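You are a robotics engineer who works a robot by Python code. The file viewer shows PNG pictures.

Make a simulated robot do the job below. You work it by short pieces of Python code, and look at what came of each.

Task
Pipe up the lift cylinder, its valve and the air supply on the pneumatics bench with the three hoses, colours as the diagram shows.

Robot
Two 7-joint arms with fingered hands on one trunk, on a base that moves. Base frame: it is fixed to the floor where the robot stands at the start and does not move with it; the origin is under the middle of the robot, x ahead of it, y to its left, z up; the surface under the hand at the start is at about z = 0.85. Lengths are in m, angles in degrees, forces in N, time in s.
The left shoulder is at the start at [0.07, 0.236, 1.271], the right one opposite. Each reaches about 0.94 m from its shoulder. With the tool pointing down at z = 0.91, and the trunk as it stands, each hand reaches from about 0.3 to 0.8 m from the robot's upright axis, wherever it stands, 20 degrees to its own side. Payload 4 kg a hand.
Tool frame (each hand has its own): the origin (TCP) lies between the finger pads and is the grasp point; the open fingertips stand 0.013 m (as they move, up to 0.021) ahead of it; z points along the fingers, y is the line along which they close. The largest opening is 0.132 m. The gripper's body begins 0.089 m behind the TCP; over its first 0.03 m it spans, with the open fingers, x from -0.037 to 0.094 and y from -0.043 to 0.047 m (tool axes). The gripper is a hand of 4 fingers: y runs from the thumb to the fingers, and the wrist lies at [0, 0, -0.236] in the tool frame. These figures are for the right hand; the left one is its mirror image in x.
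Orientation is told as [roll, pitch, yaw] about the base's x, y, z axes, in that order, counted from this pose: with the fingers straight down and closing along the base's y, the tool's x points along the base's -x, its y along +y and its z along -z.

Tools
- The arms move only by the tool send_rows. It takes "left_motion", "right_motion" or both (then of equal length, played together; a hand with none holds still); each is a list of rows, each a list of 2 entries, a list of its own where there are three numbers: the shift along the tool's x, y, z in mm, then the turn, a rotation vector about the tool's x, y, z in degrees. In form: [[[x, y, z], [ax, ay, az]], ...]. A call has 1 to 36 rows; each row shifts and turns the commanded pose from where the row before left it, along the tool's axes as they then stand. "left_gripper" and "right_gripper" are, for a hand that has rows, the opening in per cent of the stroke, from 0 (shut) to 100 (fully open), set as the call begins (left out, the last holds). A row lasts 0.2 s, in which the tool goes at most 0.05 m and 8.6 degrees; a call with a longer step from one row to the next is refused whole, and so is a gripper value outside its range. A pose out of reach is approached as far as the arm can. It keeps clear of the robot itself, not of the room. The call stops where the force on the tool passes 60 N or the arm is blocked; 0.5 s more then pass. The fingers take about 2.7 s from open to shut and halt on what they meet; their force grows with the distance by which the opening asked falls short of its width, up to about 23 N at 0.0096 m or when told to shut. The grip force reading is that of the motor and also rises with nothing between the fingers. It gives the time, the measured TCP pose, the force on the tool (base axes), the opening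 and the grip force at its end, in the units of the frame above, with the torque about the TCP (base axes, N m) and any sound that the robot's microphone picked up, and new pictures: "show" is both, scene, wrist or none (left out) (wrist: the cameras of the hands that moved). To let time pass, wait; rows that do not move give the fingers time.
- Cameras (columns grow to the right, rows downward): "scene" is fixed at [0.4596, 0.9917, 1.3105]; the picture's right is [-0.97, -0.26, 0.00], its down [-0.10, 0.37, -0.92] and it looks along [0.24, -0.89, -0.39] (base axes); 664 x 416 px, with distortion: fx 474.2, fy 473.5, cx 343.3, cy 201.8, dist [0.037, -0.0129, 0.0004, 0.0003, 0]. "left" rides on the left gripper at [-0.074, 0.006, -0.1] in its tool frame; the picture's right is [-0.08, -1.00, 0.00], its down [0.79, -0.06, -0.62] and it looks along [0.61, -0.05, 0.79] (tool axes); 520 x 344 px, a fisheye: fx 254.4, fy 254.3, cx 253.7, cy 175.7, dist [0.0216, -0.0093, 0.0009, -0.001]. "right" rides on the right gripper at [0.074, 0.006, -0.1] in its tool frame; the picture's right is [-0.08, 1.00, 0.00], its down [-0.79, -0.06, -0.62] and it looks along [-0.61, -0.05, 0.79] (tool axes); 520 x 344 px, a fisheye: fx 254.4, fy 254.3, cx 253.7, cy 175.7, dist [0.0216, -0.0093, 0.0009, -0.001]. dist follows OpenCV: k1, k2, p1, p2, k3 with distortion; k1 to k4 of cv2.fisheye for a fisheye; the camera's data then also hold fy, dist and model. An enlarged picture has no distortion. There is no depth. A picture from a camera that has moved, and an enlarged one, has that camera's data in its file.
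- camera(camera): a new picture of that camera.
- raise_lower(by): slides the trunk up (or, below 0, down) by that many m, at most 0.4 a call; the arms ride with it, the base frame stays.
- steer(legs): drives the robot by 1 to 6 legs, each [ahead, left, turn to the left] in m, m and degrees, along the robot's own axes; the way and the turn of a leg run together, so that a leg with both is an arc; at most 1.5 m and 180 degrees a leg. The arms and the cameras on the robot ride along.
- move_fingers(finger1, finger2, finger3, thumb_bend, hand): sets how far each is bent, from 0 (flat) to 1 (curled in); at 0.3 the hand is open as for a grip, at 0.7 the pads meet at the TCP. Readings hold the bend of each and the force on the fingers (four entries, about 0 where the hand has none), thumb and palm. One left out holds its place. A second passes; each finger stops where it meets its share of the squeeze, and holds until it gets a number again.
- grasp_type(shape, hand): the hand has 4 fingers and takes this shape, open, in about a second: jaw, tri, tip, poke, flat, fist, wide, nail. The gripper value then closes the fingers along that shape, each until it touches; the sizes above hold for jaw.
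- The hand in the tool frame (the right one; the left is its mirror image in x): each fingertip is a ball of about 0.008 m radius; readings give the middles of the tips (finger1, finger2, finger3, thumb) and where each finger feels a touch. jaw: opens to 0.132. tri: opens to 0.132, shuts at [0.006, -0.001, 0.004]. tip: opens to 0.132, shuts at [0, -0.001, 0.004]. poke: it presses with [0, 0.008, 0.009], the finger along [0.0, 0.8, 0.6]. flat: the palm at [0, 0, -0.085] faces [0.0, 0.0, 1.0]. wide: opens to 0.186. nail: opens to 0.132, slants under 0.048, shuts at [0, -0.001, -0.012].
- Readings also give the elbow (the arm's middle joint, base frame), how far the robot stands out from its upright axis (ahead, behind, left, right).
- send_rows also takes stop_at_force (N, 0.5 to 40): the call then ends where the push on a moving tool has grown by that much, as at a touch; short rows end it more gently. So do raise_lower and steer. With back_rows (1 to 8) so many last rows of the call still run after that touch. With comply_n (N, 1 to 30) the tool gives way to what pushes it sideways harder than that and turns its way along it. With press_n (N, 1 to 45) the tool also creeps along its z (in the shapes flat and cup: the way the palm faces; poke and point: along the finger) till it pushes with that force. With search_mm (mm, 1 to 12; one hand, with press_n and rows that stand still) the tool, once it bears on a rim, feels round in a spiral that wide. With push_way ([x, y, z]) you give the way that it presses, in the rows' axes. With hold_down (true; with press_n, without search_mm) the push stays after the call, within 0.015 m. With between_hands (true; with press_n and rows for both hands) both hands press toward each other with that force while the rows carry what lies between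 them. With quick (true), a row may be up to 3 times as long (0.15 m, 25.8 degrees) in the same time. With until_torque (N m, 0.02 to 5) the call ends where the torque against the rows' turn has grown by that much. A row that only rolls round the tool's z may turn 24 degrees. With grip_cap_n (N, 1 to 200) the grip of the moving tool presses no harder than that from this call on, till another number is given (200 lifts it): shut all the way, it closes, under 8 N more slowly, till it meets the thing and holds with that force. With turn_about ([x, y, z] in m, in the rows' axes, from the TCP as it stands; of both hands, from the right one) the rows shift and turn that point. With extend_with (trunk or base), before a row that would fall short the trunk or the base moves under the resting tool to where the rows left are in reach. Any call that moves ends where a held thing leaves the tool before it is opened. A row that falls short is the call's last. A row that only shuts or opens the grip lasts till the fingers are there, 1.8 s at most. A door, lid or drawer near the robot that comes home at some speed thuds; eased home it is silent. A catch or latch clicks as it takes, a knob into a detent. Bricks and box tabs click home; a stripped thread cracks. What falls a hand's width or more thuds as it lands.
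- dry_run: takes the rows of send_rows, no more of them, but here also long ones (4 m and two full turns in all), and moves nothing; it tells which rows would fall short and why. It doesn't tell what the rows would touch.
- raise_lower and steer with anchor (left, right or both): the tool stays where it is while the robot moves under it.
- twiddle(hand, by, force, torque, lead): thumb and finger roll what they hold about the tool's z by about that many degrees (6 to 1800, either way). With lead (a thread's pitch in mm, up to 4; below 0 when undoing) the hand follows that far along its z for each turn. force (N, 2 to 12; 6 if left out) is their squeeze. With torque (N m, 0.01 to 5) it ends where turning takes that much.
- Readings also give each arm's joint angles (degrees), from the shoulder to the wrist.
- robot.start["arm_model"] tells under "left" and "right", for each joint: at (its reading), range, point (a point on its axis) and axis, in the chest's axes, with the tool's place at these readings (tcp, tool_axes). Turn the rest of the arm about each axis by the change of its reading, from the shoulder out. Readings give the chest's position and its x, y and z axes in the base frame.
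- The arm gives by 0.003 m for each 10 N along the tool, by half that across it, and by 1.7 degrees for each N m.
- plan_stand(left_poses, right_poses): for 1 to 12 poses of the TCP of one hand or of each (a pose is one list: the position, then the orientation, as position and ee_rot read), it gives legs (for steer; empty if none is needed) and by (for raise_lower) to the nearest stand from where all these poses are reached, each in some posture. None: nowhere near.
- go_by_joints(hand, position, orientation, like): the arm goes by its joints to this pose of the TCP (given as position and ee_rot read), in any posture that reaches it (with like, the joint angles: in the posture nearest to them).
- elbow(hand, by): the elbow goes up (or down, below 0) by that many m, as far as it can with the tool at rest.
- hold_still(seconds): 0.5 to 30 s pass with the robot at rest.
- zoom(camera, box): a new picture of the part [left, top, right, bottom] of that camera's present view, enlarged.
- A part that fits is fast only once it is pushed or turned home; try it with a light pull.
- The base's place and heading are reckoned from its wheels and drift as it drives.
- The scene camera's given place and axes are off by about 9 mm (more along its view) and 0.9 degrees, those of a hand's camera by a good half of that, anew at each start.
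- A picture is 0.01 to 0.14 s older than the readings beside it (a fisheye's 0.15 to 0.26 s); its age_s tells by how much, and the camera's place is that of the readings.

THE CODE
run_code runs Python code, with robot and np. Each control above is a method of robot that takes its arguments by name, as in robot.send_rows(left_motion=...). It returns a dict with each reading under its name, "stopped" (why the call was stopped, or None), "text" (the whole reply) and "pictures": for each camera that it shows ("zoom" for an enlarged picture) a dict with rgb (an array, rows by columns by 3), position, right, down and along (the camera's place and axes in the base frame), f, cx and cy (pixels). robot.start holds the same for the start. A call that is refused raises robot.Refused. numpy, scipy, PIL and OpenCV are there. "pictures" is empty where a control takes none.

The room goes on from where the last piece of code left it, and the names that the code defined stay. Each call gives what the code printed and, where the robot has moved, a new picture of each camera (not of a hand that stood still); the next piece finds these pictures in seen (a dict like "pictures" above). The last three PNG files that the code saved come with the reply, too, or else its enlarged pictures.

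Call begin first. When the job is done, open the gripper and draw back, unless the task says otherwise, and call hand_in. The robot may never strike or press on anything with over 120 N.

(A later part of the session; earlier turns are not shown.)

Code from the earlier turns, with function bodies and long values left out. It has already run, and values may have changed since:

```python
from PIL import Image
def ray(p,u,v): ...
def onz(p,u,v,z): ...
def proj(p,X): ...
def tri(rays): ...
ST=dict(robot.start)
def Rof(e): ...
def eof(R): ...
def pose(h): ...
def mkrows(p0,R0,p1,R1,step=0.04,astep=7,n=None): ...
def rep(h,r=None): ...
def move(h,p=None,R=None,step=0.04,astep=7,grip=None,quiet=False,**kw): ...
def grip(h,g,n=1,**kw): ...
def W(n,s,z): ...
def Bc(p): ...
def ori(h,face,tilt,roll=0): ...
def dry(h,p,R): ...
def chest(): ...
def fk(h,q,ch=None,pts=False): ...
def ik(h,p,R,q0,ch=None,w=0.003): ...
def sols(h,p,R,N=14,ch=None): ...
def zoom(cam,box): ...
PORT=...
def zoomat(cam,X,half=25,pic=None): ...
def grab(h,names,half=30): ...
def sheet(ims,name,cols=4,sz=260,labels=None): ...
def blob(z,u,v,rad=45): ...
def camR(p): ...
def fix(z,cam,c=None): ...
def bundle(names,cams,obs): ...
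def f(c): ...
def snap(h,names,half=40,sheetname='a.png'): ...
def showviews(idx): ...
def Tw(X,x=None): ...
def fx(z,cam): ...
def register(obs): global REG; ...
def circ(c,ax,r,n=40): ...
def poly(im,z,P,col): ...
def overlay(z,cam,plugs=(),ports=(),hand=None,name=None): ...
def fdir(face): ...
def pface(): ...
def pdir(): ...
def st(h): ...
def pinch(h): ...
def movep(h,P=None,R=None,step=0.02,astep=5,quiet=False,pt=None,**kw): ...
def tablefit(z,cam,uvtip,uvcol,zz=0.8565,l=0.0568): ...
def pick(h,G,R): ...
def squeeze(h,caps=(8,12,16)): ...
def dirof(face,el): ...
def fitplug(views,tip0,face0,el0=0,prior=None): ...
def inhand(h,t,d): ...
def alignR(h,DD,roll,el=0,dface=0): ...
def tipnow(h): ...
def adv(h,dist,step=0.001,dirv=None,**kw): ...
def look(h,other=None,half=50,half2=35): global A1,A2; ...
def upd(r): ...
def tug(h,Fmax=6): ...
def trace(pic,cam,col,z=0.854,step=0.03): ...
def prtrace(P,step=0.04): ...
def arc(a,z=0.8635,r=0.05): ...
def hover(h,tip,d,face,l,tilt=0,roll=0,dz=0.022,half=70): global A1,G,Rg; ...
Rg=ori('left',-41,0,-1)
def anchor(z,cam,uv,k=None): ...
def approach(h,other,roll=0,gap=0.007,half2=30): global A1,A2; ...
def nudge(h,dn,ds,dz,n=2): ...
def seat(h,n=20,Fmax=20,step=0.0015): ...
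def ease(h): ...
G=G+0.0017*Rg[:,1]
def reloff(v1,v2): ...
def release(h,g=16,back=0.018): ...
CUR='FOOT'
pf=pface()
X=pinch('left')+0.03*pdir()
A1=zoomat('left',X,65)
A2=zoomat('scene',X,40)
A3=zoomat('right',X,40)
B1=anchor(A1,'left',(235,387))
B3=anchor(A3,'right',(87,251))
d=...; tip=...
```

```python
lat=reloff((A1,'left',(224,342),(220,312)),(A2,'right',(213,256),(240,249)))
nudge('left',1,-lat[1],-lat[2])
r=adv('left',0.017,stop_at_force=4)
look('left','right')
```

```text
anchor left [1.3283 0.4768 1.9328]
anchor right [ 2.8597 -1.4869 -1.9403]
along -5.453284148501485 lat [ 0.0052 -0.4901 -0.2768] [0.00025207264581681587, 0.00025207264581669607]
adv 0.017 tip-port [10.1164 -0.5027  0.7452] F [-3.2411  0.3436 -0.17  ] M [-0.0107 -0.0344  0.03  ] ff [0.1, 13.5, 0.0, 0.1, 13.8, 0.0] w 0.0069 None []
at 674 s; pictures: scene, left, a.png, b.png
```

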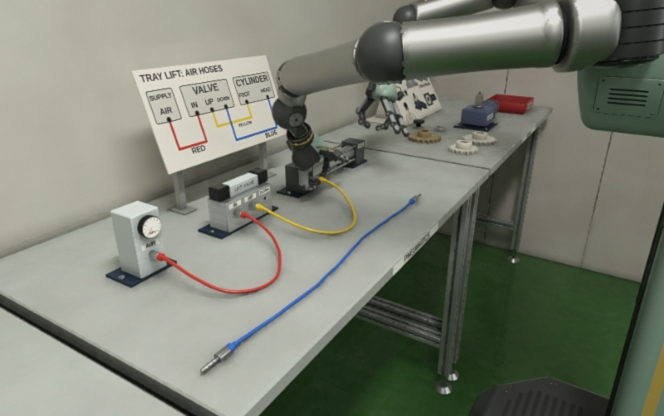

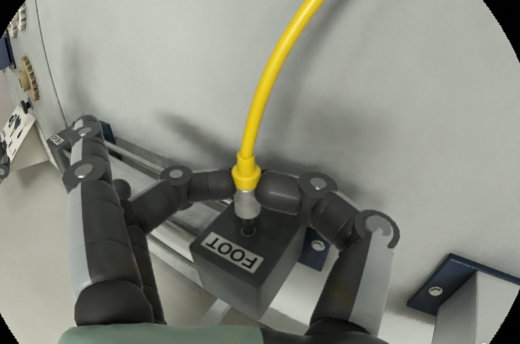

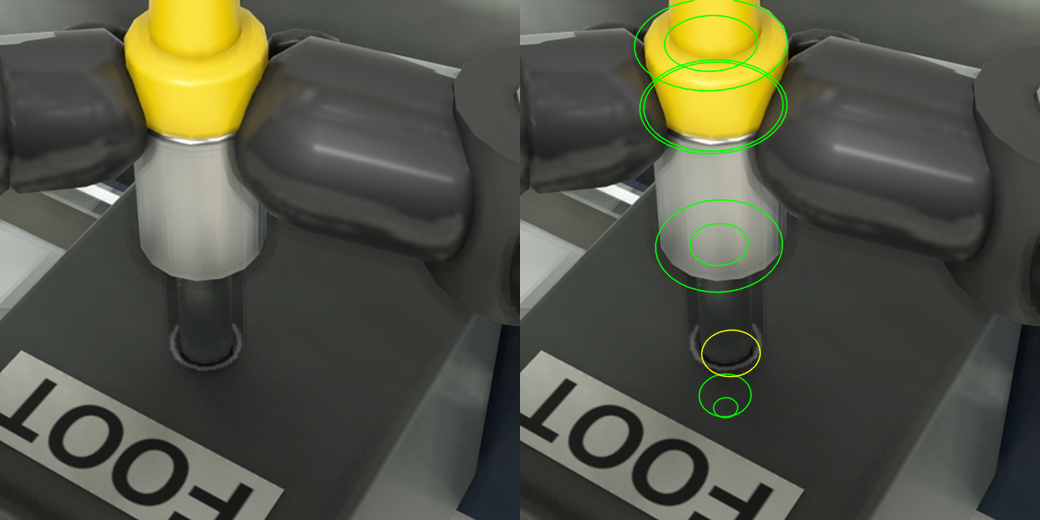

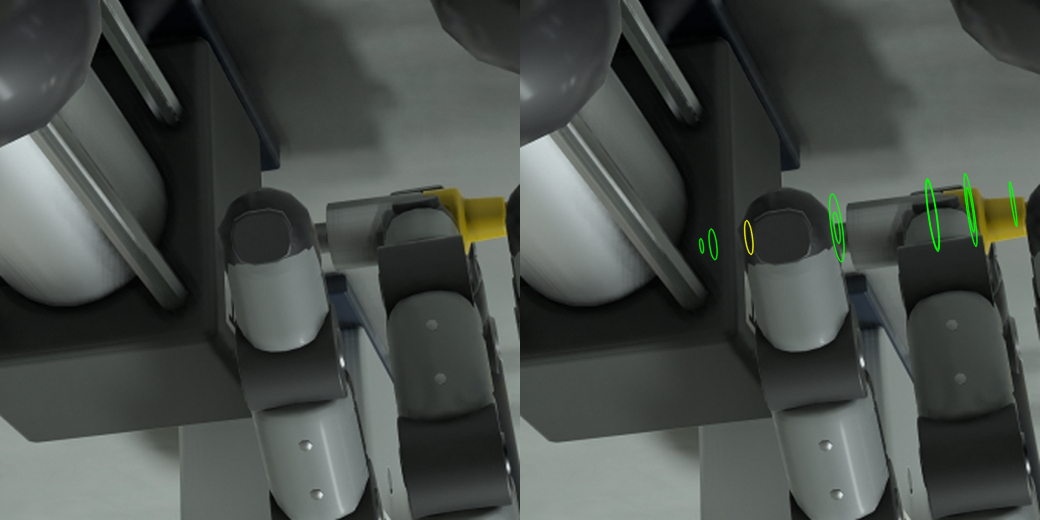

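```python
squeeze('left',(200,))
ok=seat('left',20,Fmax=19)
look('left','right')
```

```text
200 0.0059 [0.0, 20.1, 0.0, 0.0, 21.0, 0.0] [None, [-0.0006, 0.0058, -0.0102], None, [-0.0007, -0.0083, -0.0121]] None
adv 0.0015 tip-port [10.7041  0.7112  0.6584] F [-3.9488  0.3739 -0.18  ] M [ 0.0018 -0.0412  0.04  ] ff [0.0, 20.3, 0.0, 0.0, 20.9, 0.1] w 0.0059 None []
adv 0.0015 tip-port [11.7579  0.711   1.1539] F [-5.9935  0.7277 -0.55  ] M [-0.0146 -0.0565  0.12  ] ff [0.1, 20.1, 0.0, 0.0, 21.1, 0.0] w 0.0059 None []
adv 0.0015 tip-port [13.0249  1.7054  0.6276] F [-3.9672  0.577  -1.03  ] M [-0.0202 -0.0373  0.04  ] ff [0.0, 20.1, 0.1, 0.1, 20.9, 0.0] w 0.0058 None []
adv 0.0015 tip-port [16.6291 -0.2515 -0.1724] F [-4.0706  0.3274 -0.45  ] M [ 0.0153 -0.0163  0.06  ] ff [0.1, 20.1, 0.0, 0.0, 20.9, 0.0] w 0.0058 None []
adv 0.0015 tip-port [17.7941  1.0415 -0.7548] F [-4.9382  0.1225 -0.53  ] M [ 0.0124 -0.0067  0.07  ] ff [0.0, 20.1, 0.1, 0.0, 20.7, 0.0] w 0.0058 None []
adv 0.0015 tip-port [18.5317 -0.2249 -0.7638] F [-6.4239  0.6315 -0.16  ] M [-0.0135 -0.0249  0.07  ] ff [0.0, 20.4, 0.0, 0.0, 21.2, 0.0] w 0.0058 None []
adv 0.0015 tip-port [18.8657  0.076  -0.733 ] F [-7.6466  0.4988 -0.14  ] M [-0.0146 -0.0565  0.06  ] ff [0.0, 20.3, 0.0, 0.0, 20.7, 0.1] w 0.0058 None []
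adv 0.0015 tip-port [19.583 -0.233  0.467] F [-10.1106   0.8953  -0.01  ] M [-0.0004 -0.1044  0.11  ] ff [0.0, 20.1, 0.0, 0.0, 21.1, 0.1] w 0.0058 None []
adv 0.0015 tip-port [20.5785 -0.0454 -1.8199] F [-13.7416   0.9357   0.46  ] M [ 0.016  -0.0891  0.13  ] ff [0.1, 20.2, 0.0, 0.1, 20.9, 0.1] w 0.0059 None []
adv 0.0015 tip-port [20.7986 -0.0845 -1.9199] F [-14.5364   1.0132   0.84  ] M [-0.0245 -0.1637  0.16  ] ff [0.0, 20.3, 0.0, 0.0, 20.9, 0.1] w 0.0059 None []
adv 0.0015 tip-port [24.7356 -0.3755 -1.633 ] F [-12.3699   0.7058   0.29  ] M [-0.0167 -0.1197  0.1   ] ff [0.0, 20.7, 0.0, 0.0, 20.8, 0.0] w 0.0059 None []
adv 0.0015 tip-port [24.1545  0.9095 -0.5199] F [-13.039   -0.2746   0.33  ] M [-0.0252 -0.0909  0.13  ] ff [0.0, 20.7, 0.0, 0.0, 20.7, 0.0] w 0.0059 None []
adv 0.0015 tip-port [25.6736  0.9681 -2.4199] F [-13.1838   0.496    0.49  ] M [-0.01   -0.1072  0.11  ] ff [0.0, 20.6, 0.0, 0.0, 20.9, 0.0] w 0.0059 None []
adv 0.0015 tip-port [27.2776  1.8634 -1.333 ] F [-14.055   -0.7528   1.35  ] M [ 0.0131 -0.0795  0.1   ] ff [0.1, 21.6, 0.0, 0.0, 20.3, 0.0] w 0.0059 None []
adv 0.0015 tip-port [28.0493  1.046  -0.7199] F [-13.431   -0.3594   0.77  ] M [ 0.0007 -0.0728  0.12  ] ff [0.1, 21.2, 0.0, 0.1, 20.7, 0.0] w 0.0058 None []
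SOUND heard snap
SOUND: heard: snap
adv 0.0015 tip-port [29.1903  1.7913 -2.633 ] F [-14.0333  -0.8611   1.51  ] M [ 0.0064 -0.092   0.13  ] ff [0.0, 21.4, 0.1, 0.0, 20.2, 0.0] w 0.0056 None []
adv 0.0015 tip-port [31.5079  1.3336 -1.1461] F [-14.3077   0.1005   2.18  ] M [ 0.0025 -0.114   0.12  ] ff [0.0, 21.5, 0.0, 0.1, 21.0, 0.1] w 0.0057 None []
snapped True [None, [-0.0013, 0.0063, -0.0115], None, [0.0001, -0.0075, -0.012]]
at 694 s; pictures: scene, left, a.png, b.png
```

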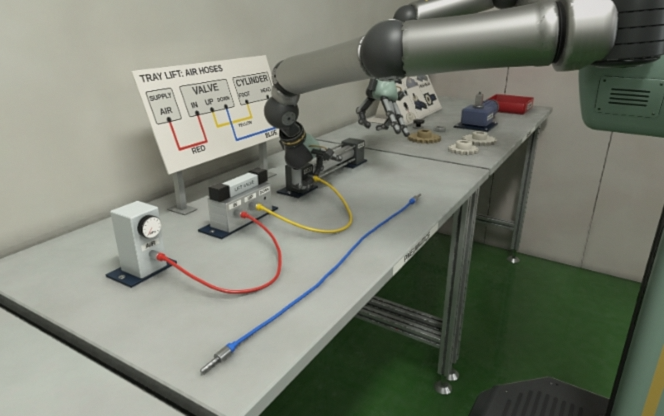

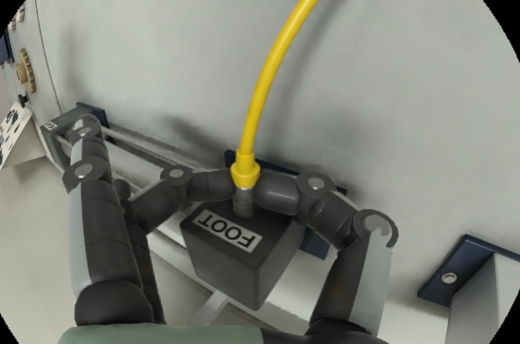

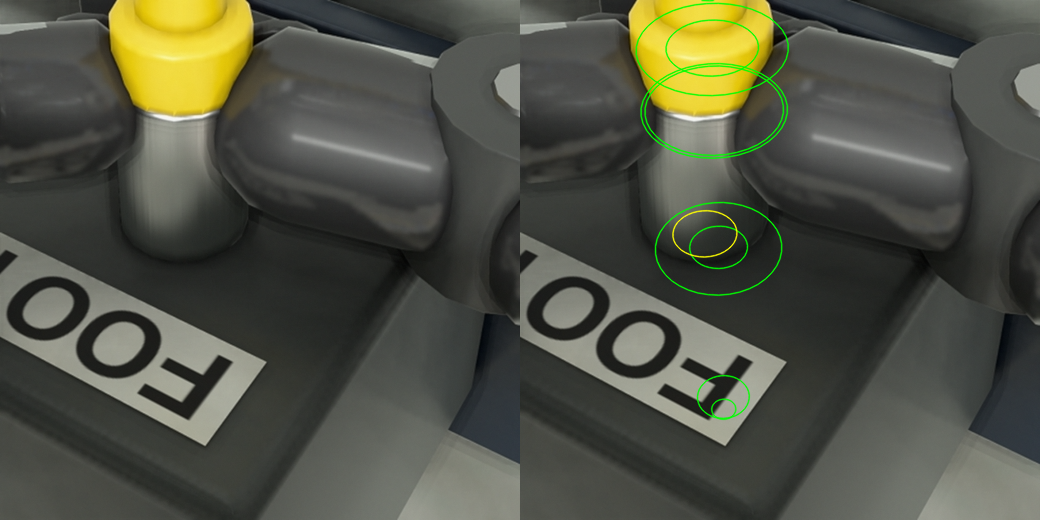

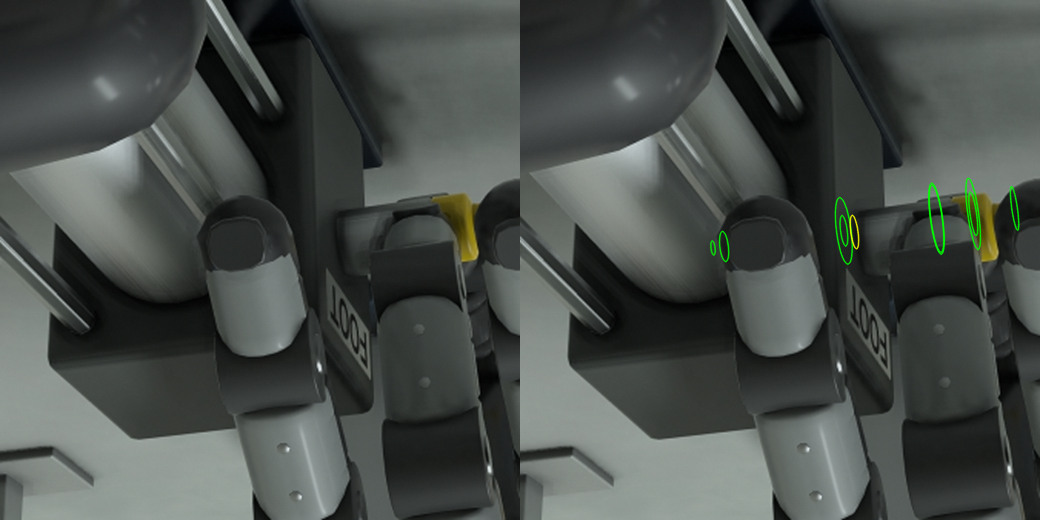

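```python
adv('left',0.001,step=0.0005)
tug('left',4)
release('left')
A2=zoomat('right',PORT[CUR]-0.025*pdir(),30);A3=zoomat('scene',PORT[CUR]-0.025*pdir(),40)
```

```text
adv 0.001 tip-port [31.5163  1.333  -1.133 ] F [-15.4161  -0.2069   0.84  ] M [ 0.0217 -0.1083  0.12  ] ff [0.0, 21.1, 0.0, 0.0, 20.8, 0.1] w 0.0057 None []
adv -0.0015 tip-port [31.5163  1.333  -1.033 ] F [-13.6377  -0.0139   1.01  ] M [ 0.0064 -0.092   0.14  ] ff [0.0, 21.0, 0.0, 0.1, 20.7, 0.0] w 0.0056 None []
adv -0.0015 tip-port [31.412   1.3052 -0.8461] F [-11.1121   0.4735   0.24  ] M [ 0.0284 -0.0959  0.11  ] ff [0.0, 20.6, 0.0, 0.0, 21.0, 0.0] w 0.0056 None []
adv -0.0015 tip-port [31.1833  1.3448 -0.8593] F [-7.2986  0.3099  1.27  ] M [-0.0163 -0.0153  0.11  ] ff [0.0, 21.4, 0.0, 0.0, 20.7, 0.0] w 0.0056 None []
adv -0.0015 tip-port [30.7681  0.6979 -0.6507] F [-2.5999 -1.1873  0.56  ] M [ 0.0018 -0.0412  0.08  ] ff [0.1, 21.2, 0.0, 0.0, 20.2, 0.0] w 0.0055 None []
adv -0.0015 tip-port [30.6746  0.5782 -0.5461] F [-1.1893 -0.4566  0.53  ] M [0.0231 0.0277 0.06  ] ff [0.1, 21.2, 0.0, 0.0, 20.5, 0.0] w 0.0055 None []
adv -0.0015 tip-port [30.4544  0.6173 -0.4461] F [ 3.0421 -1.3621  0.08  ] M [0.0327 0.0305 0.    ] ff [0.1, 21.4, 0.0, 0.0, 20.3, 0.0] w 0.0055 None []
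adv -0.0015 tip-port [29.9928  0.0633 -1.7461] F [ 6.2027 -0.3424 -0.65  ] M [-0.0199  0.0671 -0.01  ] ff [0.0, 21.0, 0.1, 0.0, 21.2, 0.0] w 0.0055 None []
adv 0.0015 tip-port [29.9928  0.0633 -1.7461] F [ 6.7062 -0.9859 -0.76  ] M [ 0.005   0.0536 -0.05  ] ff [0.0, 20.9, 0.0, 0.0, 21.1, 0.1] w 0.0055 None []
left p [ 0.813  -0.0982  0.8906] e [32.0, 2.9, 159.7] F [0.2, -0.3, 0.0] M [0.0, 0.0, 0.04] w 0.0219 g 0.0 ff [0.0, 0.1, 0.0, 0.0, 0.1, 0.1] stop None
left p [ 0.8107 -0.0843  0.9123] e [32.0, 2.9, 159.7] F [0.6, 0.0, 0.1] M [-0.04, -0.02, 0.01] w 0.0219 g 0.1 ff [0.0, 0.0, 0.0, 0.1, 0.0, 0.0] stop None
left p [ 0.7841 -0.0779  0.9731] e [32.0, 2.9, 159.7] F [0.2, -0.7, 0.6] M [-0.04, 0.02, -0.03] w 0.0219 g 0.0 ff [0.1, 0.0, 0.0, 0.0, 0.0, 0.0] stop None
at 715 s; pictures: scene, left, 1064_zoom.png, 1066_zoom.png
```

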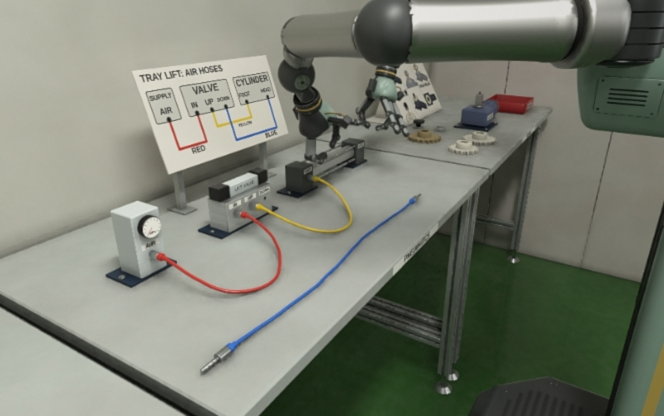

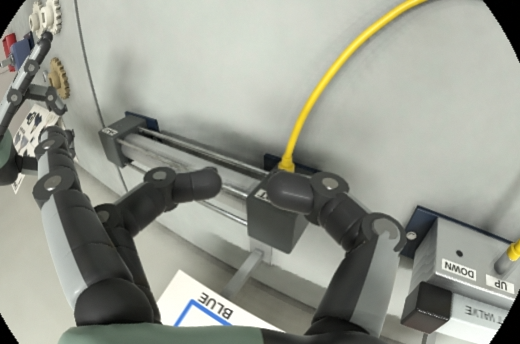

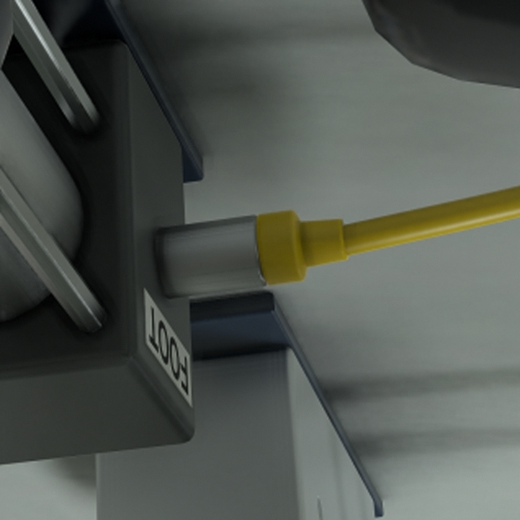

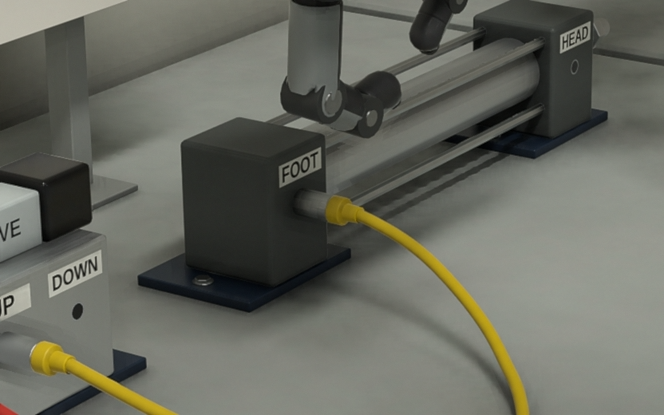

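```python
move('right',W(0.70,-0.22,1.04),ori('right',30,15),quiet=True)
move('left',W(0.72,0.16,1.01),ori('left',0,15),quiet=True)
r=upd(robot.steer(legs=[[0.0,-0.16,0]]));print(r['robot x, y, heading'],r['stopped'],Bc(r['chest position']))
move('left',W(0.73,0.13,0.98),ori('left',0,20),quiet=True)
i1=snap('left',['DOWN'])
move('left',W(0.75,-0.12,0.98),ori('left',0,20));print(ST['left_joint angles'])
i2=snap('left',['HEAD'])
move('right',W(0.74,-0.38,1.0),ori('right',45,20));i3=snap('right',['HEAD'])
showviews([i1,i2,i3])
```

```text
[0.0749, -0.2099, -17.3] None [ 0.1362 -0.1837  1.2775]
left p [ 0.6881 -0.3288  0.977 ] e [0.0, 20.0, 163.5] F [0.8, -0.4, 0.8] M [-0.03, -0.01, 0.0] w 0.0219 g 0.0 ff [0.1, 0.0, 0.1, 0.1, 0.0, 0.0] stop None
[102.4, 19.4, -106.7, 93.6, -71.4, -8.6, 74.8]
right p [ 0.5999 -0.5761  0.9994] e [0.0, -20.1, 28.5] F [0.0, -0.7, 0.8] M [-0.02, 0.0, 0.0] w 0.0223 g 0.1 ff [0.0, 0.1, 0.0, 0.1, 0.1, 0.1] stop None
at 727 s; pictures: scene, right, left, a.png
```

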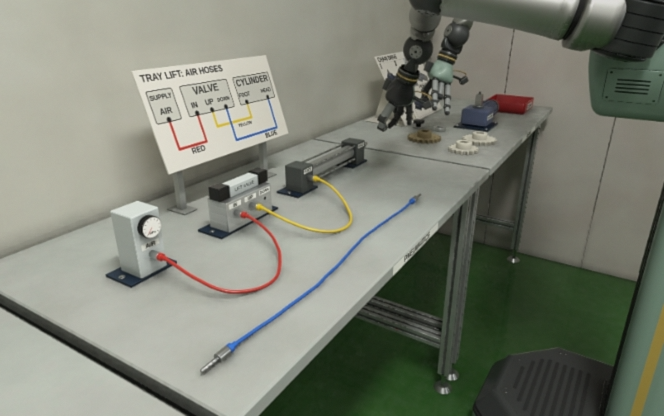

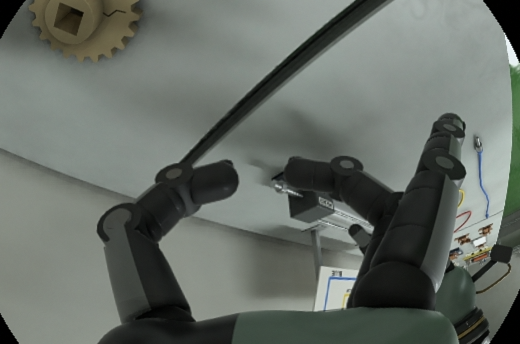

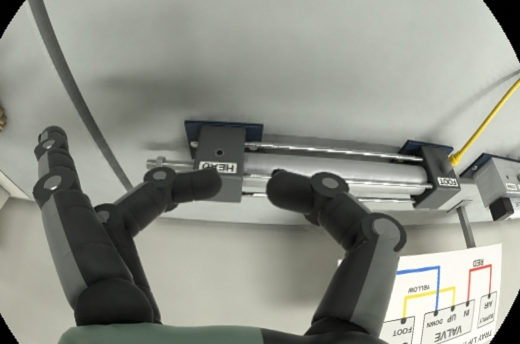

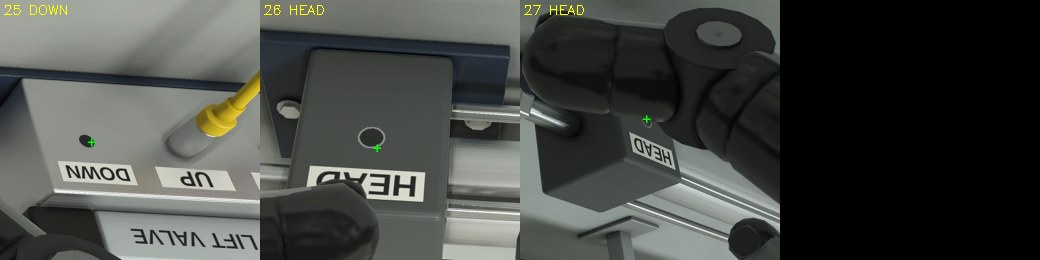

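```python
register([(25,'DOWN',(86,141)),(26,'HEAD',(371,137))])
Y=onz(fx(seen['scene'],'scene'),416,198,0.857);print(Bc(Y))
move('left',W(0.64,0.0,0.97),ori('left',-60,10),quiet=True)
movep('left',np.r_[Y[:2],0.925],ori('left',-90,8));upd(robot.hold_still(seconds=0.7));print(ST['left_joint angles'])
A1=zoomat('left',Y,80);A2=zoomat('scene',Y,40)
```

```text
REG [ 0.002  -0.0127 -0.0009] -1.145253314924418 [-0.3  0.1 -0.4  0.3  0.2  0.3 -0.  -0.2 -0.6 -1. ]
[0.5856 0.0348 0.857 ]
left p [ 0.572  -0.1353  0.9136] e [-0.1, 8.1, 73.6] F [-0.8, 0.9, -0.1] M [-0.01, -0.01, 0.0] w 0.0219 g 0.1 ff [0.0, 0.0, 0.1, 0.0, 0.1, 0.0] stop None
   pinch [0.5884 0.0343 0.9245]
[106.3, 51.7, -120.1, 119.7, -62.6, 3.2, -23.4]
at 733 s; pictures: scene, left, 1088_zoom.png, 1090_zoom.png
```

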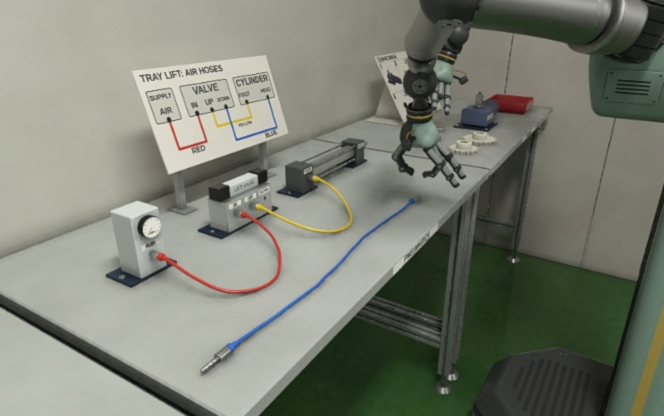

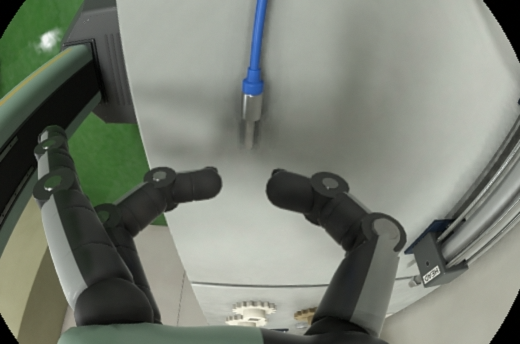

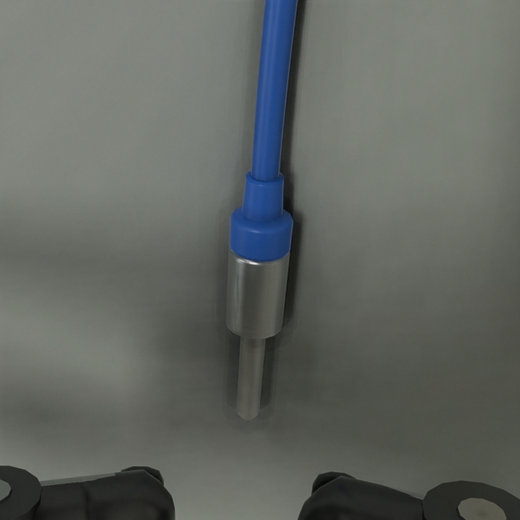

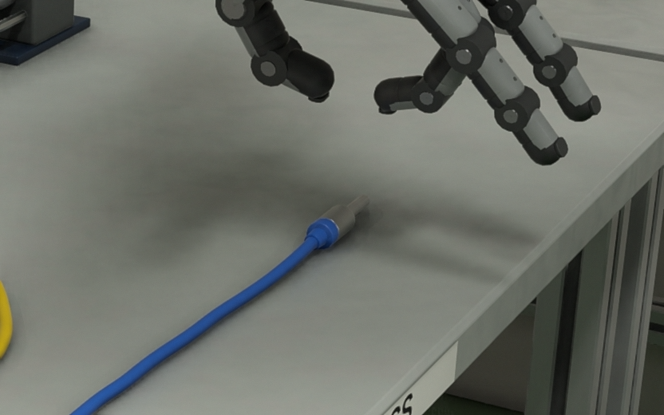

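```python
tip,d,face=tablefit(A1,'left',(247,416),(262,219))
print('edge',Bc(onz(fx(seen['left'],'left'),135,120,0.85)),Bc(onz(fx(seen['left'],'left'),150,165,0.85)))
grip('left',18,n=3)
hover('left',tip,d,face-5,0.050,6,-3)
```

```text
tip [0.5907 0.0034 0.8565] len 0.055666764111570344 face -89.75243069811495
edge [0.5007 0.0213 0.85  ] [ 0.504 -0.027  0.85 ]
left p [ 0.5794 -0.1172  0.8702] e [3.0, 6.3, 68.7] F [-0.5, 0.4, -0.5] M [-0.01, 0.0, 0.01] w 0.0226 g 0.0 ff [0.0, 0.1, 0.0, 0.0, 0.0, 0.1] stop None
   pinch [0.591  0.0532 0.881 ]
target [0.5905 0.0534 0.8565] [array([0.4903, 0.0856, 0.8851]), array([0.5693, 0.0556, 0.8825]), array([0.4857, 0.0394, 0.8905]), array([0.6105, 0.0518, 0.8813])] [102.7, 48.7, -124.1, 112.9, -60.5, 4.2, -32.5]
at 737 s; pictures: scene, left, a.png
```

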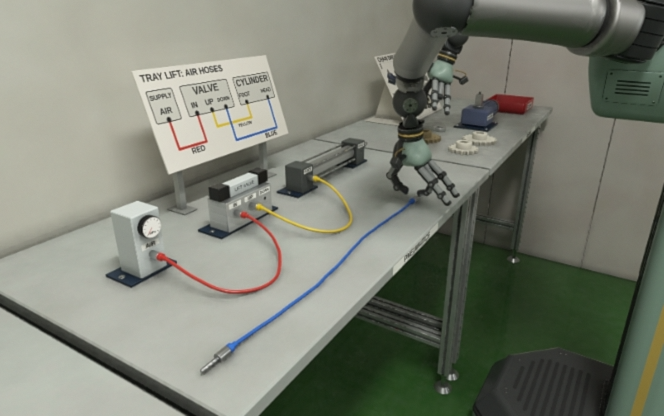

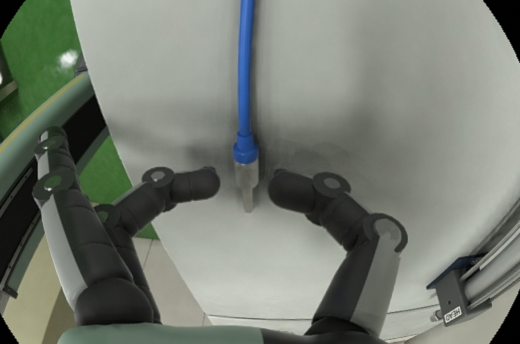

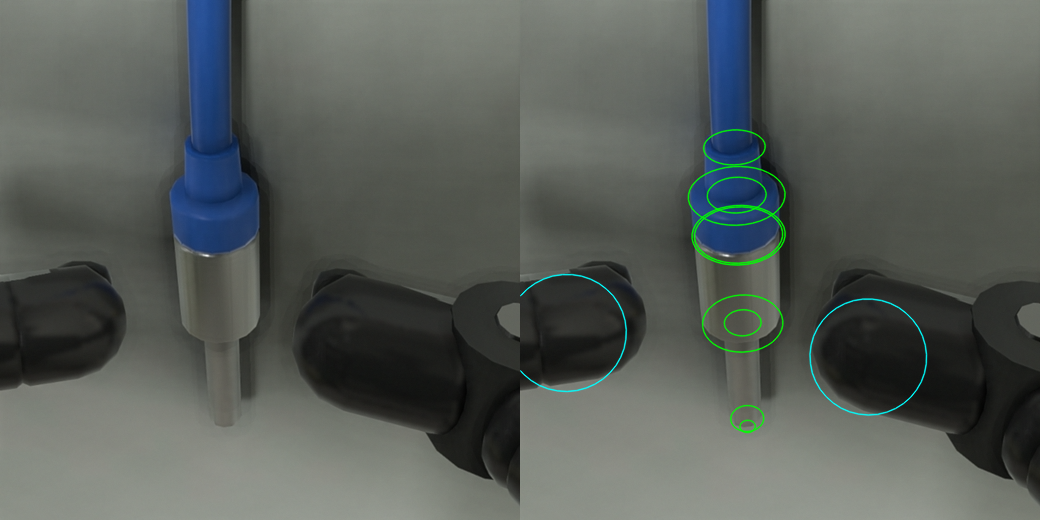

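```python
G=G+0.0013*Rg[:,1]
pick('left',G,Rg)
squeeze('left',(8,12,16))
A1=zoomat('left',pinch('left')+0.012*d,70);A2=zoomat('scene',pinch('left'),40)
```

```text
left p [ 0.5783 -0.1168  0.848 ] e [2.9, 5.5, 69.1] F [-0.4, 0.2, 3.7] M [0.02, -0.05, -0.04] w 0.0239 g 0.1 ff [0.0, 0.1, 0.0, 0.0, 3.0, 0.1] stop None
   tips [[-0.0231, 0.1018, -0.012], [-0.0002, 0.0204, -0.0111], [0.0237, 0.1025, -0.0123], [0.0003, -0.0209, -0.0131]] touch [None, None, None, [-0.0029, -0.022, -0.0041]] mean [0.1, -0.01, 1.03]
left p [ 0.5772 -0.1165  0.848 ] e [3.7, 5.7, 69.2] F [-1.1, 0.5, 3.1] M [0.13, 0.26, 0.01] w 0.01 g 5.4 ff [2.0, 3.4, 1.1, 0.0, 3.3, 0.0] stop None
   tips [[-0.0228, 0.0914, -0.005], [0.0004, 0.0112, -0.0109], [0.0225, 0.0859, -0.0019], [-0.0002, -0.0163, -0.0127]] touch [[-0.0236, 0.0908, 0.0022], [0.0, 0.0049, -0.0101], [0.0213, 0.0858, 0.0064], [-0.0002, -0.0087, -0.0113]] mean [-1.65, 0.38, 3.28]
None
left p [ 0.5768 -0.1165  0.8726] e [3.0, 5.7, 69.3] F [0.3, -0.2, 0.3] M [0.01, 0.0, 0.02] w 0.009 g 4.9 ff [0.0, 3.9, 0.0, 0.1, 3.8, 0.1] stop None
   tips [[-0.0238, 0.083, 0.0008], [0.0004, 0.0112, -0.0109], [0.023, 0.0822, 0.0019], [-0.0002, -0.0163, -0.0127]] touch [None, [0.0005, 0.0046, -0.0111], None, [0.0005, -0.0088, -0.0107]] mean [-0.04, 0.32, -0.28]
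8 0.0083 [0.0, 6.8, 0.0, 0.1, 6.4, 0.1] [None, [-0.0005, 0.005, -0.0097], None, [-0.0004, -0.0076, -0.011]] None
12 0.0078 [0.1, 10.2, 0.0, 0.1, 10.0, 0.0] [None, [0.0, 0.005, -0.0099], None, [-0.0001, -0.0079, -0.0108]] None
16 0.0066 [0.0, 13.0, 0.0, 0.0, 13.2, 0.0] [None, [0.0, 0.0047, -0.0082], None, [-0.0002, -0.0078, -0.0112]] None
at 751 s; pictures: scene, left, 1111_zoom.png, 1113_zoom.png
```

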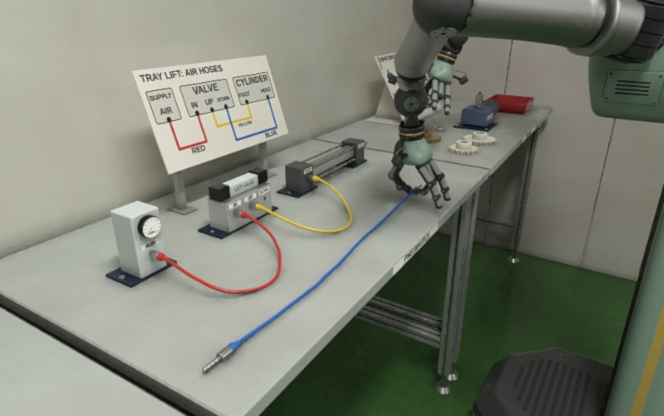

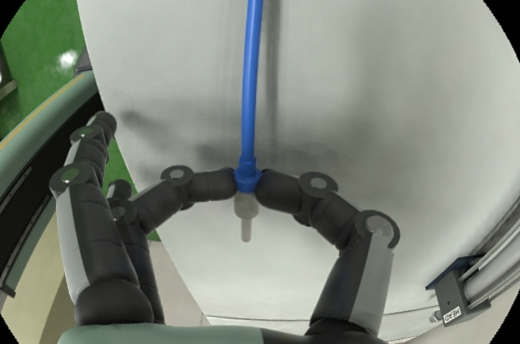

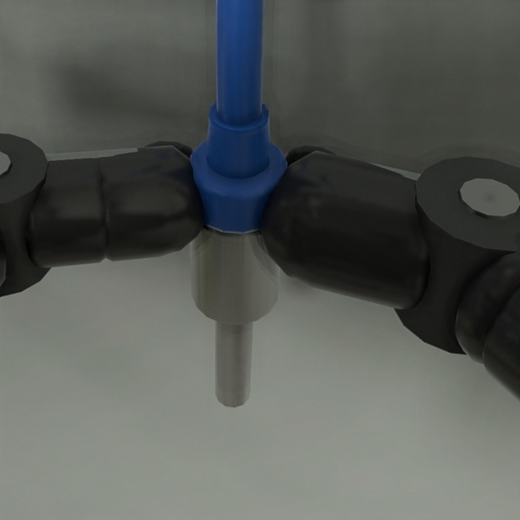

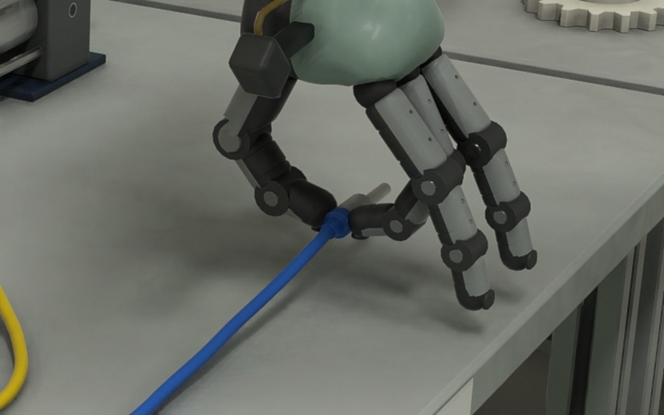

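```python
CUR='HEAD';pf=pface();print(pf,Bc(PORT[CUR]))
move('right',W(0.77,-0.50,1.02),ori('right',70,20),quiet=True)
movep('left',W(0.59,-0.16,0.893),ori('left',-90,6,-6),step=0.008,astep=3,stop_at_force=5)
print(ST['left_joint angles'])
movep('left',W(0.66,-0.19,0.897),ori('left',-55,6,-8),step=0.008,astep=3,stop_at_force=5)
print(ST['left_joint angles'])
```

```text
0.054746685075582 [ 0.845  -0.1435  0.8945]
left p [ 0.518  -0.3226  0.8842] e [5.6, 5.9, 74.3] F [-0.4, 0.5, -0.3] M [0.01, 0.02, -0.01] w 0.006 g 16.1 ff [0.0, 12.8, 0.0, 0.0, 12.9, 0.0] stop None
   pinch [ 0.5908 -0.161   0.8949]
[96.4, 18.2, -112.1, 102.8, -63.5, 7.5, -4.5]
left p [ 0.5759 -0.3708  0.8844] e [8.2, 5.6, 109.2] F [0.2, 0.1, 0.4] M [0.03, -0.01, 0.04] w 0.0059 g 15.7 ff [0.0, 12.7, 0.1, 0.1, 12.7, 0.0] stop None
   pinch [ 0.6594 -0.1893  0.895 ]
[91.9, 14.4, -107.3, 86.7, -65.1, 8.5, 19.5]
at 766 s; pictures: scene, right, left
```

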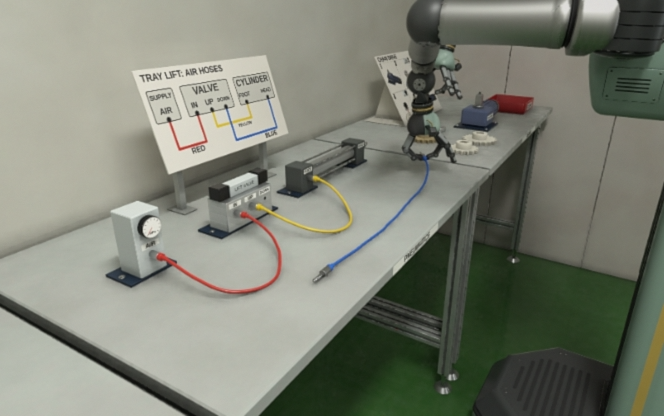

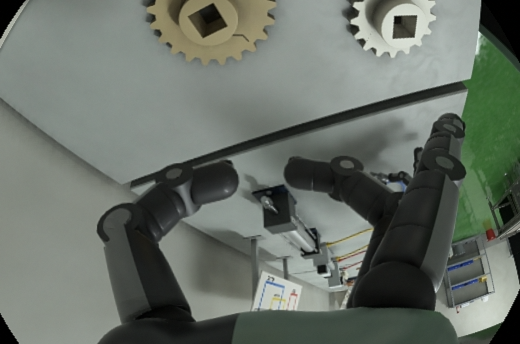

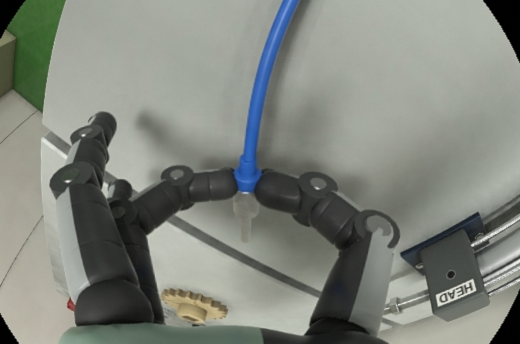

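```python
movep('left',PORT[CUR]-0.076*pdir()+[0,0,0.003],ori('left',pf-2,4,-15),step=0.008,astep=3,stop_at_force=5);st('left');print(ST['left_joint angles'])
move('right',W(0.79,-0.39,0.975),ori('right',80,20));print(ST['right_joint angles']);upd(robot.hold_still(seconds=0.7))
X=pinch('left')+0.03*pdir()
A1=zoomat('left',X,65);A2=zoomat('scene',X,40);A3=zoomat('right',X,40)
```

```text
left p [ 0.6958 -0.3616  0.8861] e [15.6, 3.7, 162.6] F [-0.4, 0.3, -0.6] M [0.06, 0.02, -0.02] w 0.0057 g 16.3 ff [0.0, 12.6, 0.1, 0.1, 12.7, 0.0] stop None
   pinch [ 0.7693 -0.1447  0.8963]
left p [ 0.6958 -0.3616  0.8861] e [15.6, 3.7, 162.6] F [-0.4, 0.3, -0.6] M [0.06, 0.02, -0.02] w 0.0057 g 16.3 ff [0.0, 12.6, 0.1, 0.1, 12.7, 0.0] stop None
   tips [[-0.0233, 0.0783, 0.0023], [-0.0002, 0.0096, -0.0104], [0.0227, 0.0776, 0.0029], [0.0006, -0.0145, -0.0127]] touch [None, [-0.0003, 0.0051, -0.0091], None, [0.0, -0.0075, -0.0105]] mean [-0.04, 0.18, 0.01]
[85.4, 18.8, -98.0, 69.2, -65.0, 6.1, 50.9]
right p [ 0.6472 -0.5965  0.9743] e [0.0, -19.6, 63.4] F [0.5, -0.2, -1.3] M [0.01, 0.03, -0.02] w 0.0223 g 0.1 ff [0.1, 0.1, 0.0, 0.0, 0.1, 0.0] stop None
[104.8, 32.9, -119.4, 73.2, -55.8, 29.7, -34.1]
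at 774 s; pictures: scene, right, left, 1123_zoom.png, 1125_zoom.png, 1127_zoom.png
```

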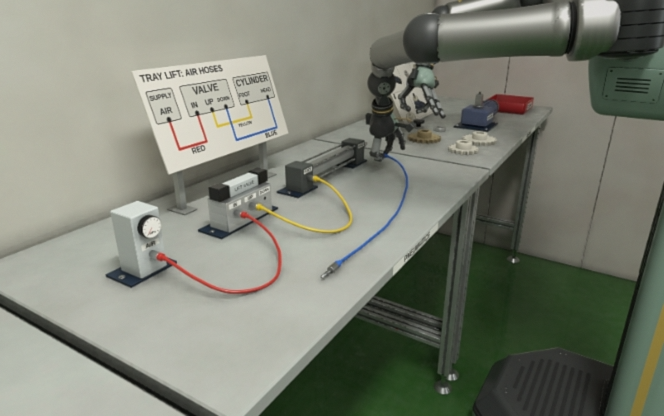

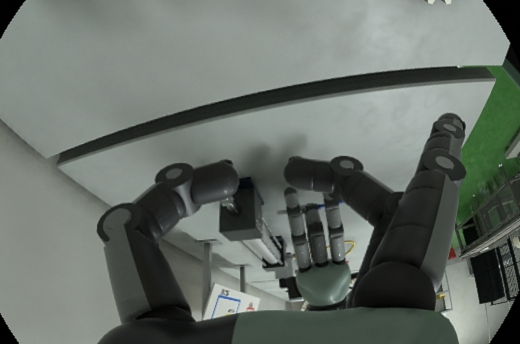

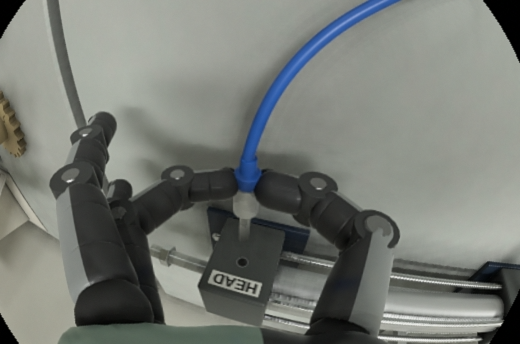

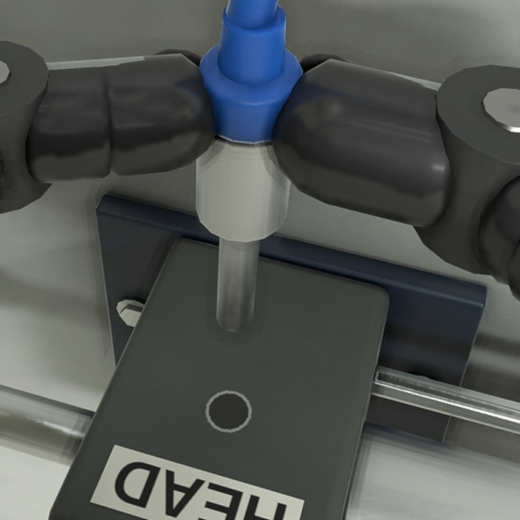

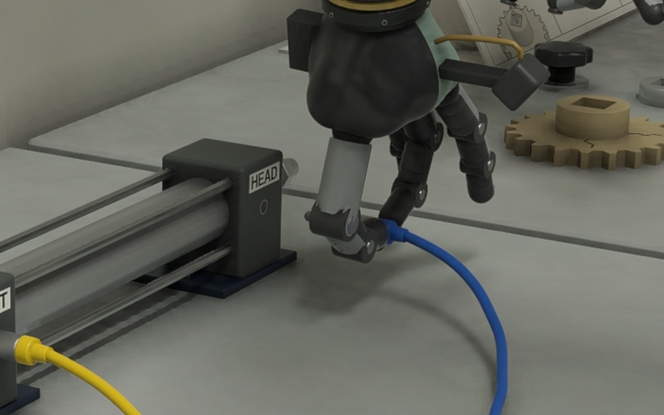

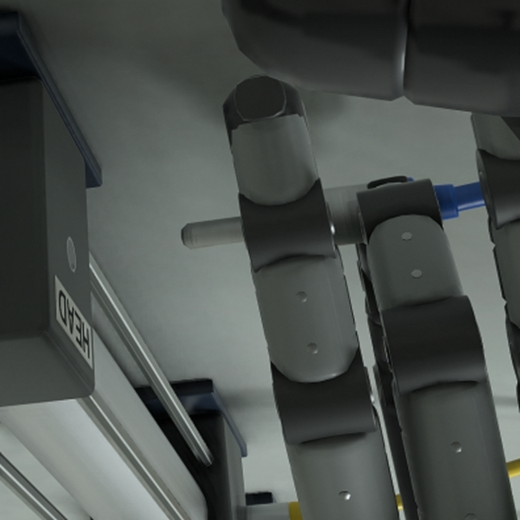

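```python
pface=lambda: PF
PF=0.5;pf=PF
B1=anchor(A1,'left',(228,411));B3=anchor(A3,'right',(71,254))
tip,d=fitplug([(B1,'left',[('p',0.001,(234,325)),('c',0.049,0.0074,(243,144)),('c',0.029,0.007,(240,241)),('e',0.007,(196,200)),('e',0.007,(288,205)),('e',0.0032,(219,255)),('e',0.0032,(258,255)),('a',(254,25))]),
  (B3,'right',[('p',0.0,(181,237)),('a',(238,230)),('p',0.0655,(457,200))])],pinch('left')+0.05*pdir(),pf)
TT,DD=inhand('left',tip,d);print(Bc(PORT[CUR]),pf)
overlay(B3,'right',[(tip,d)],[CUR],name='c.png')
approach('left','right',-15)
```

```text
anchor left [-0.5077 -0.4512 -0.8001]
anchor right [-2.1202  0.1107 -0.8328]
tip [ 0.8174 -0.1431  0.8939] face -0.8 el 1.4 res [-0.2 -0.9  0.3  0.3  0.1 -0.3 -0.2 -0.2 -0.1  0.1 -0.5  0.2 -0.  -0.3 -0.   0.3  0.6]
in tool [ 0.048  -0.0051 -0.0062] [ 0.9992 -0.0117  0.0384] pinch at l= 0.048140753496113124 off [-0.0001  0.0029  0.003 ]
[ 0.845  -0.1435  0.8945] 0.5
left p [ 0.7156 -0.3695  0.8876] e [14.8, 2.2, 163.9] F [-0.2, 0.6, -0.2] M [-0.01, 0.01, -0.02] w 0.0057 g 16.5 ff [0.1, 12.6, 0.1, 0.0, 12.8, 0.1] stop None
   pinch [ 0.7907 -0.1468  0.8978]
tip-port [-6.2796 -0.2781 -0.1866] [86.1, 13.6, -99.3, 59.1, -66.5, 10.1, 48.2]
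at 777 s; pictures: scene, left, c.png, a.png, b.png
```

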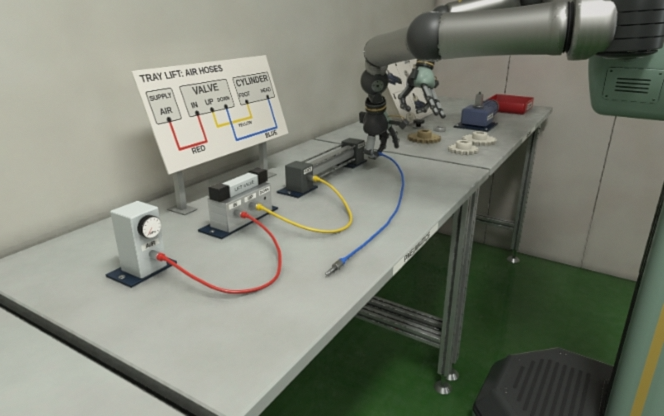

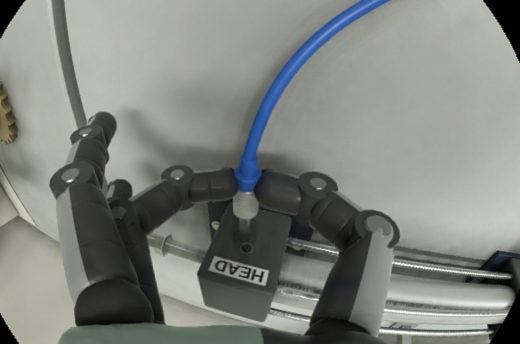

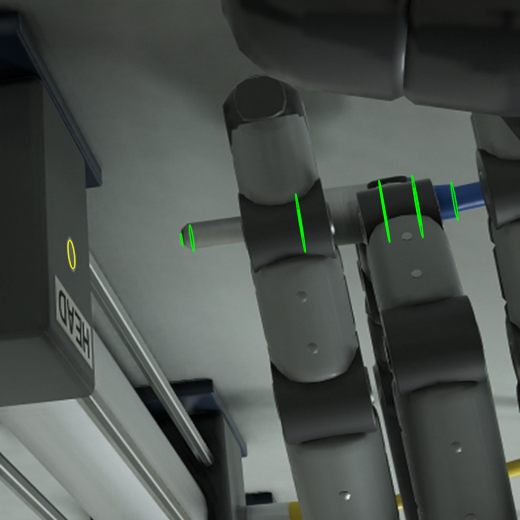

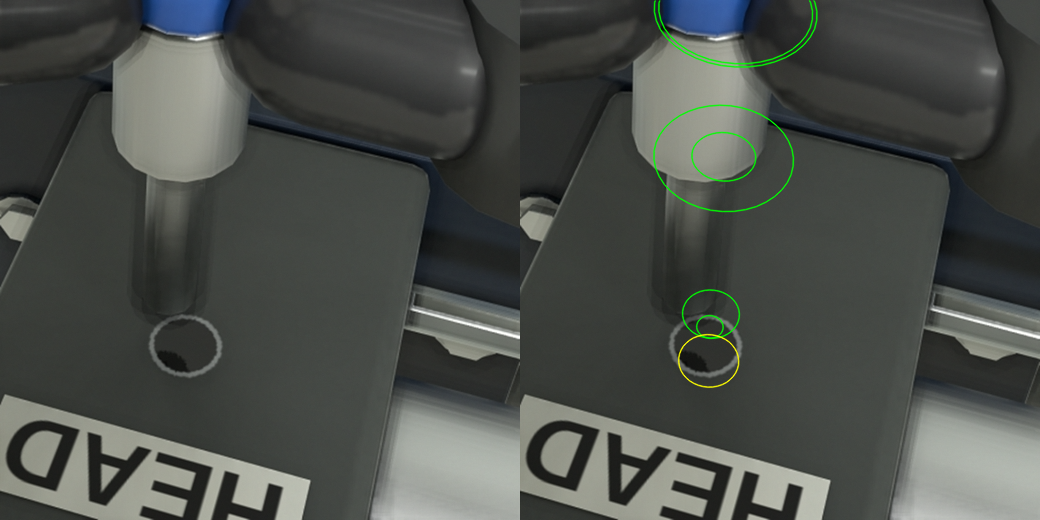

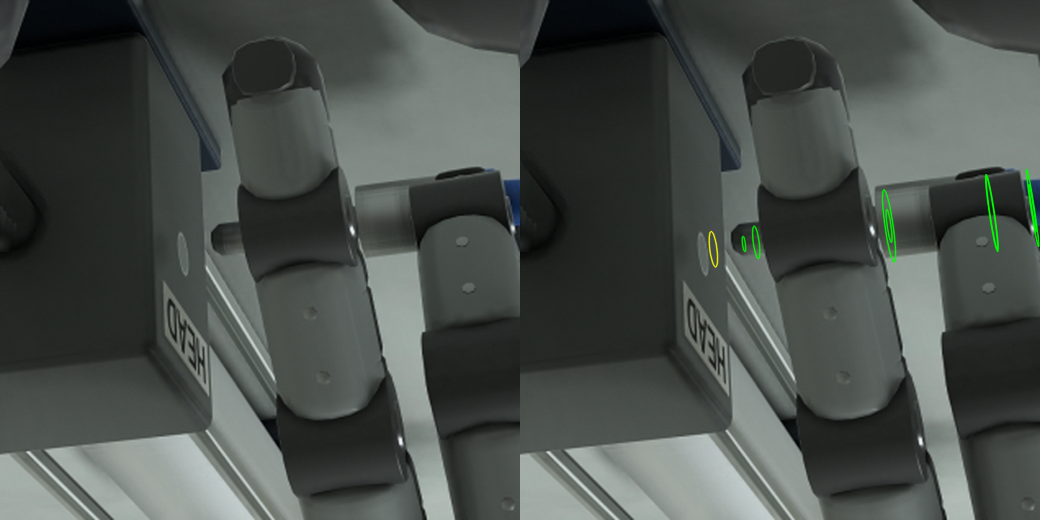

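```python
lat=reloff((A1,'left',(186,346),(169,308)),(A2,'right',(183,254),(211,240)))
nudge('left',1,-lat[1],-lat[2]);upd(robot.hold_still(seconds=0.7))
tip,d=tipnow('left');A1=zoomat('left',tip-0.012*d,45);A2=zoomat('right',tip-0.01*d,30)
Image.fromarray(np.hstack([A1['rgb'],A2['rgb']])).save('a.png')
```

```text
anchor left [0.8441 0.6534 1.149 ]
anchor right [-2.0657  0.0742 -0.8877]
along -6.114659951665739 lat [ 0.022  -2.5247 -0.7259] [0.0004383676036193608, 0.0004383676036192289]
at 778 s; pictures: scene, a.png
```

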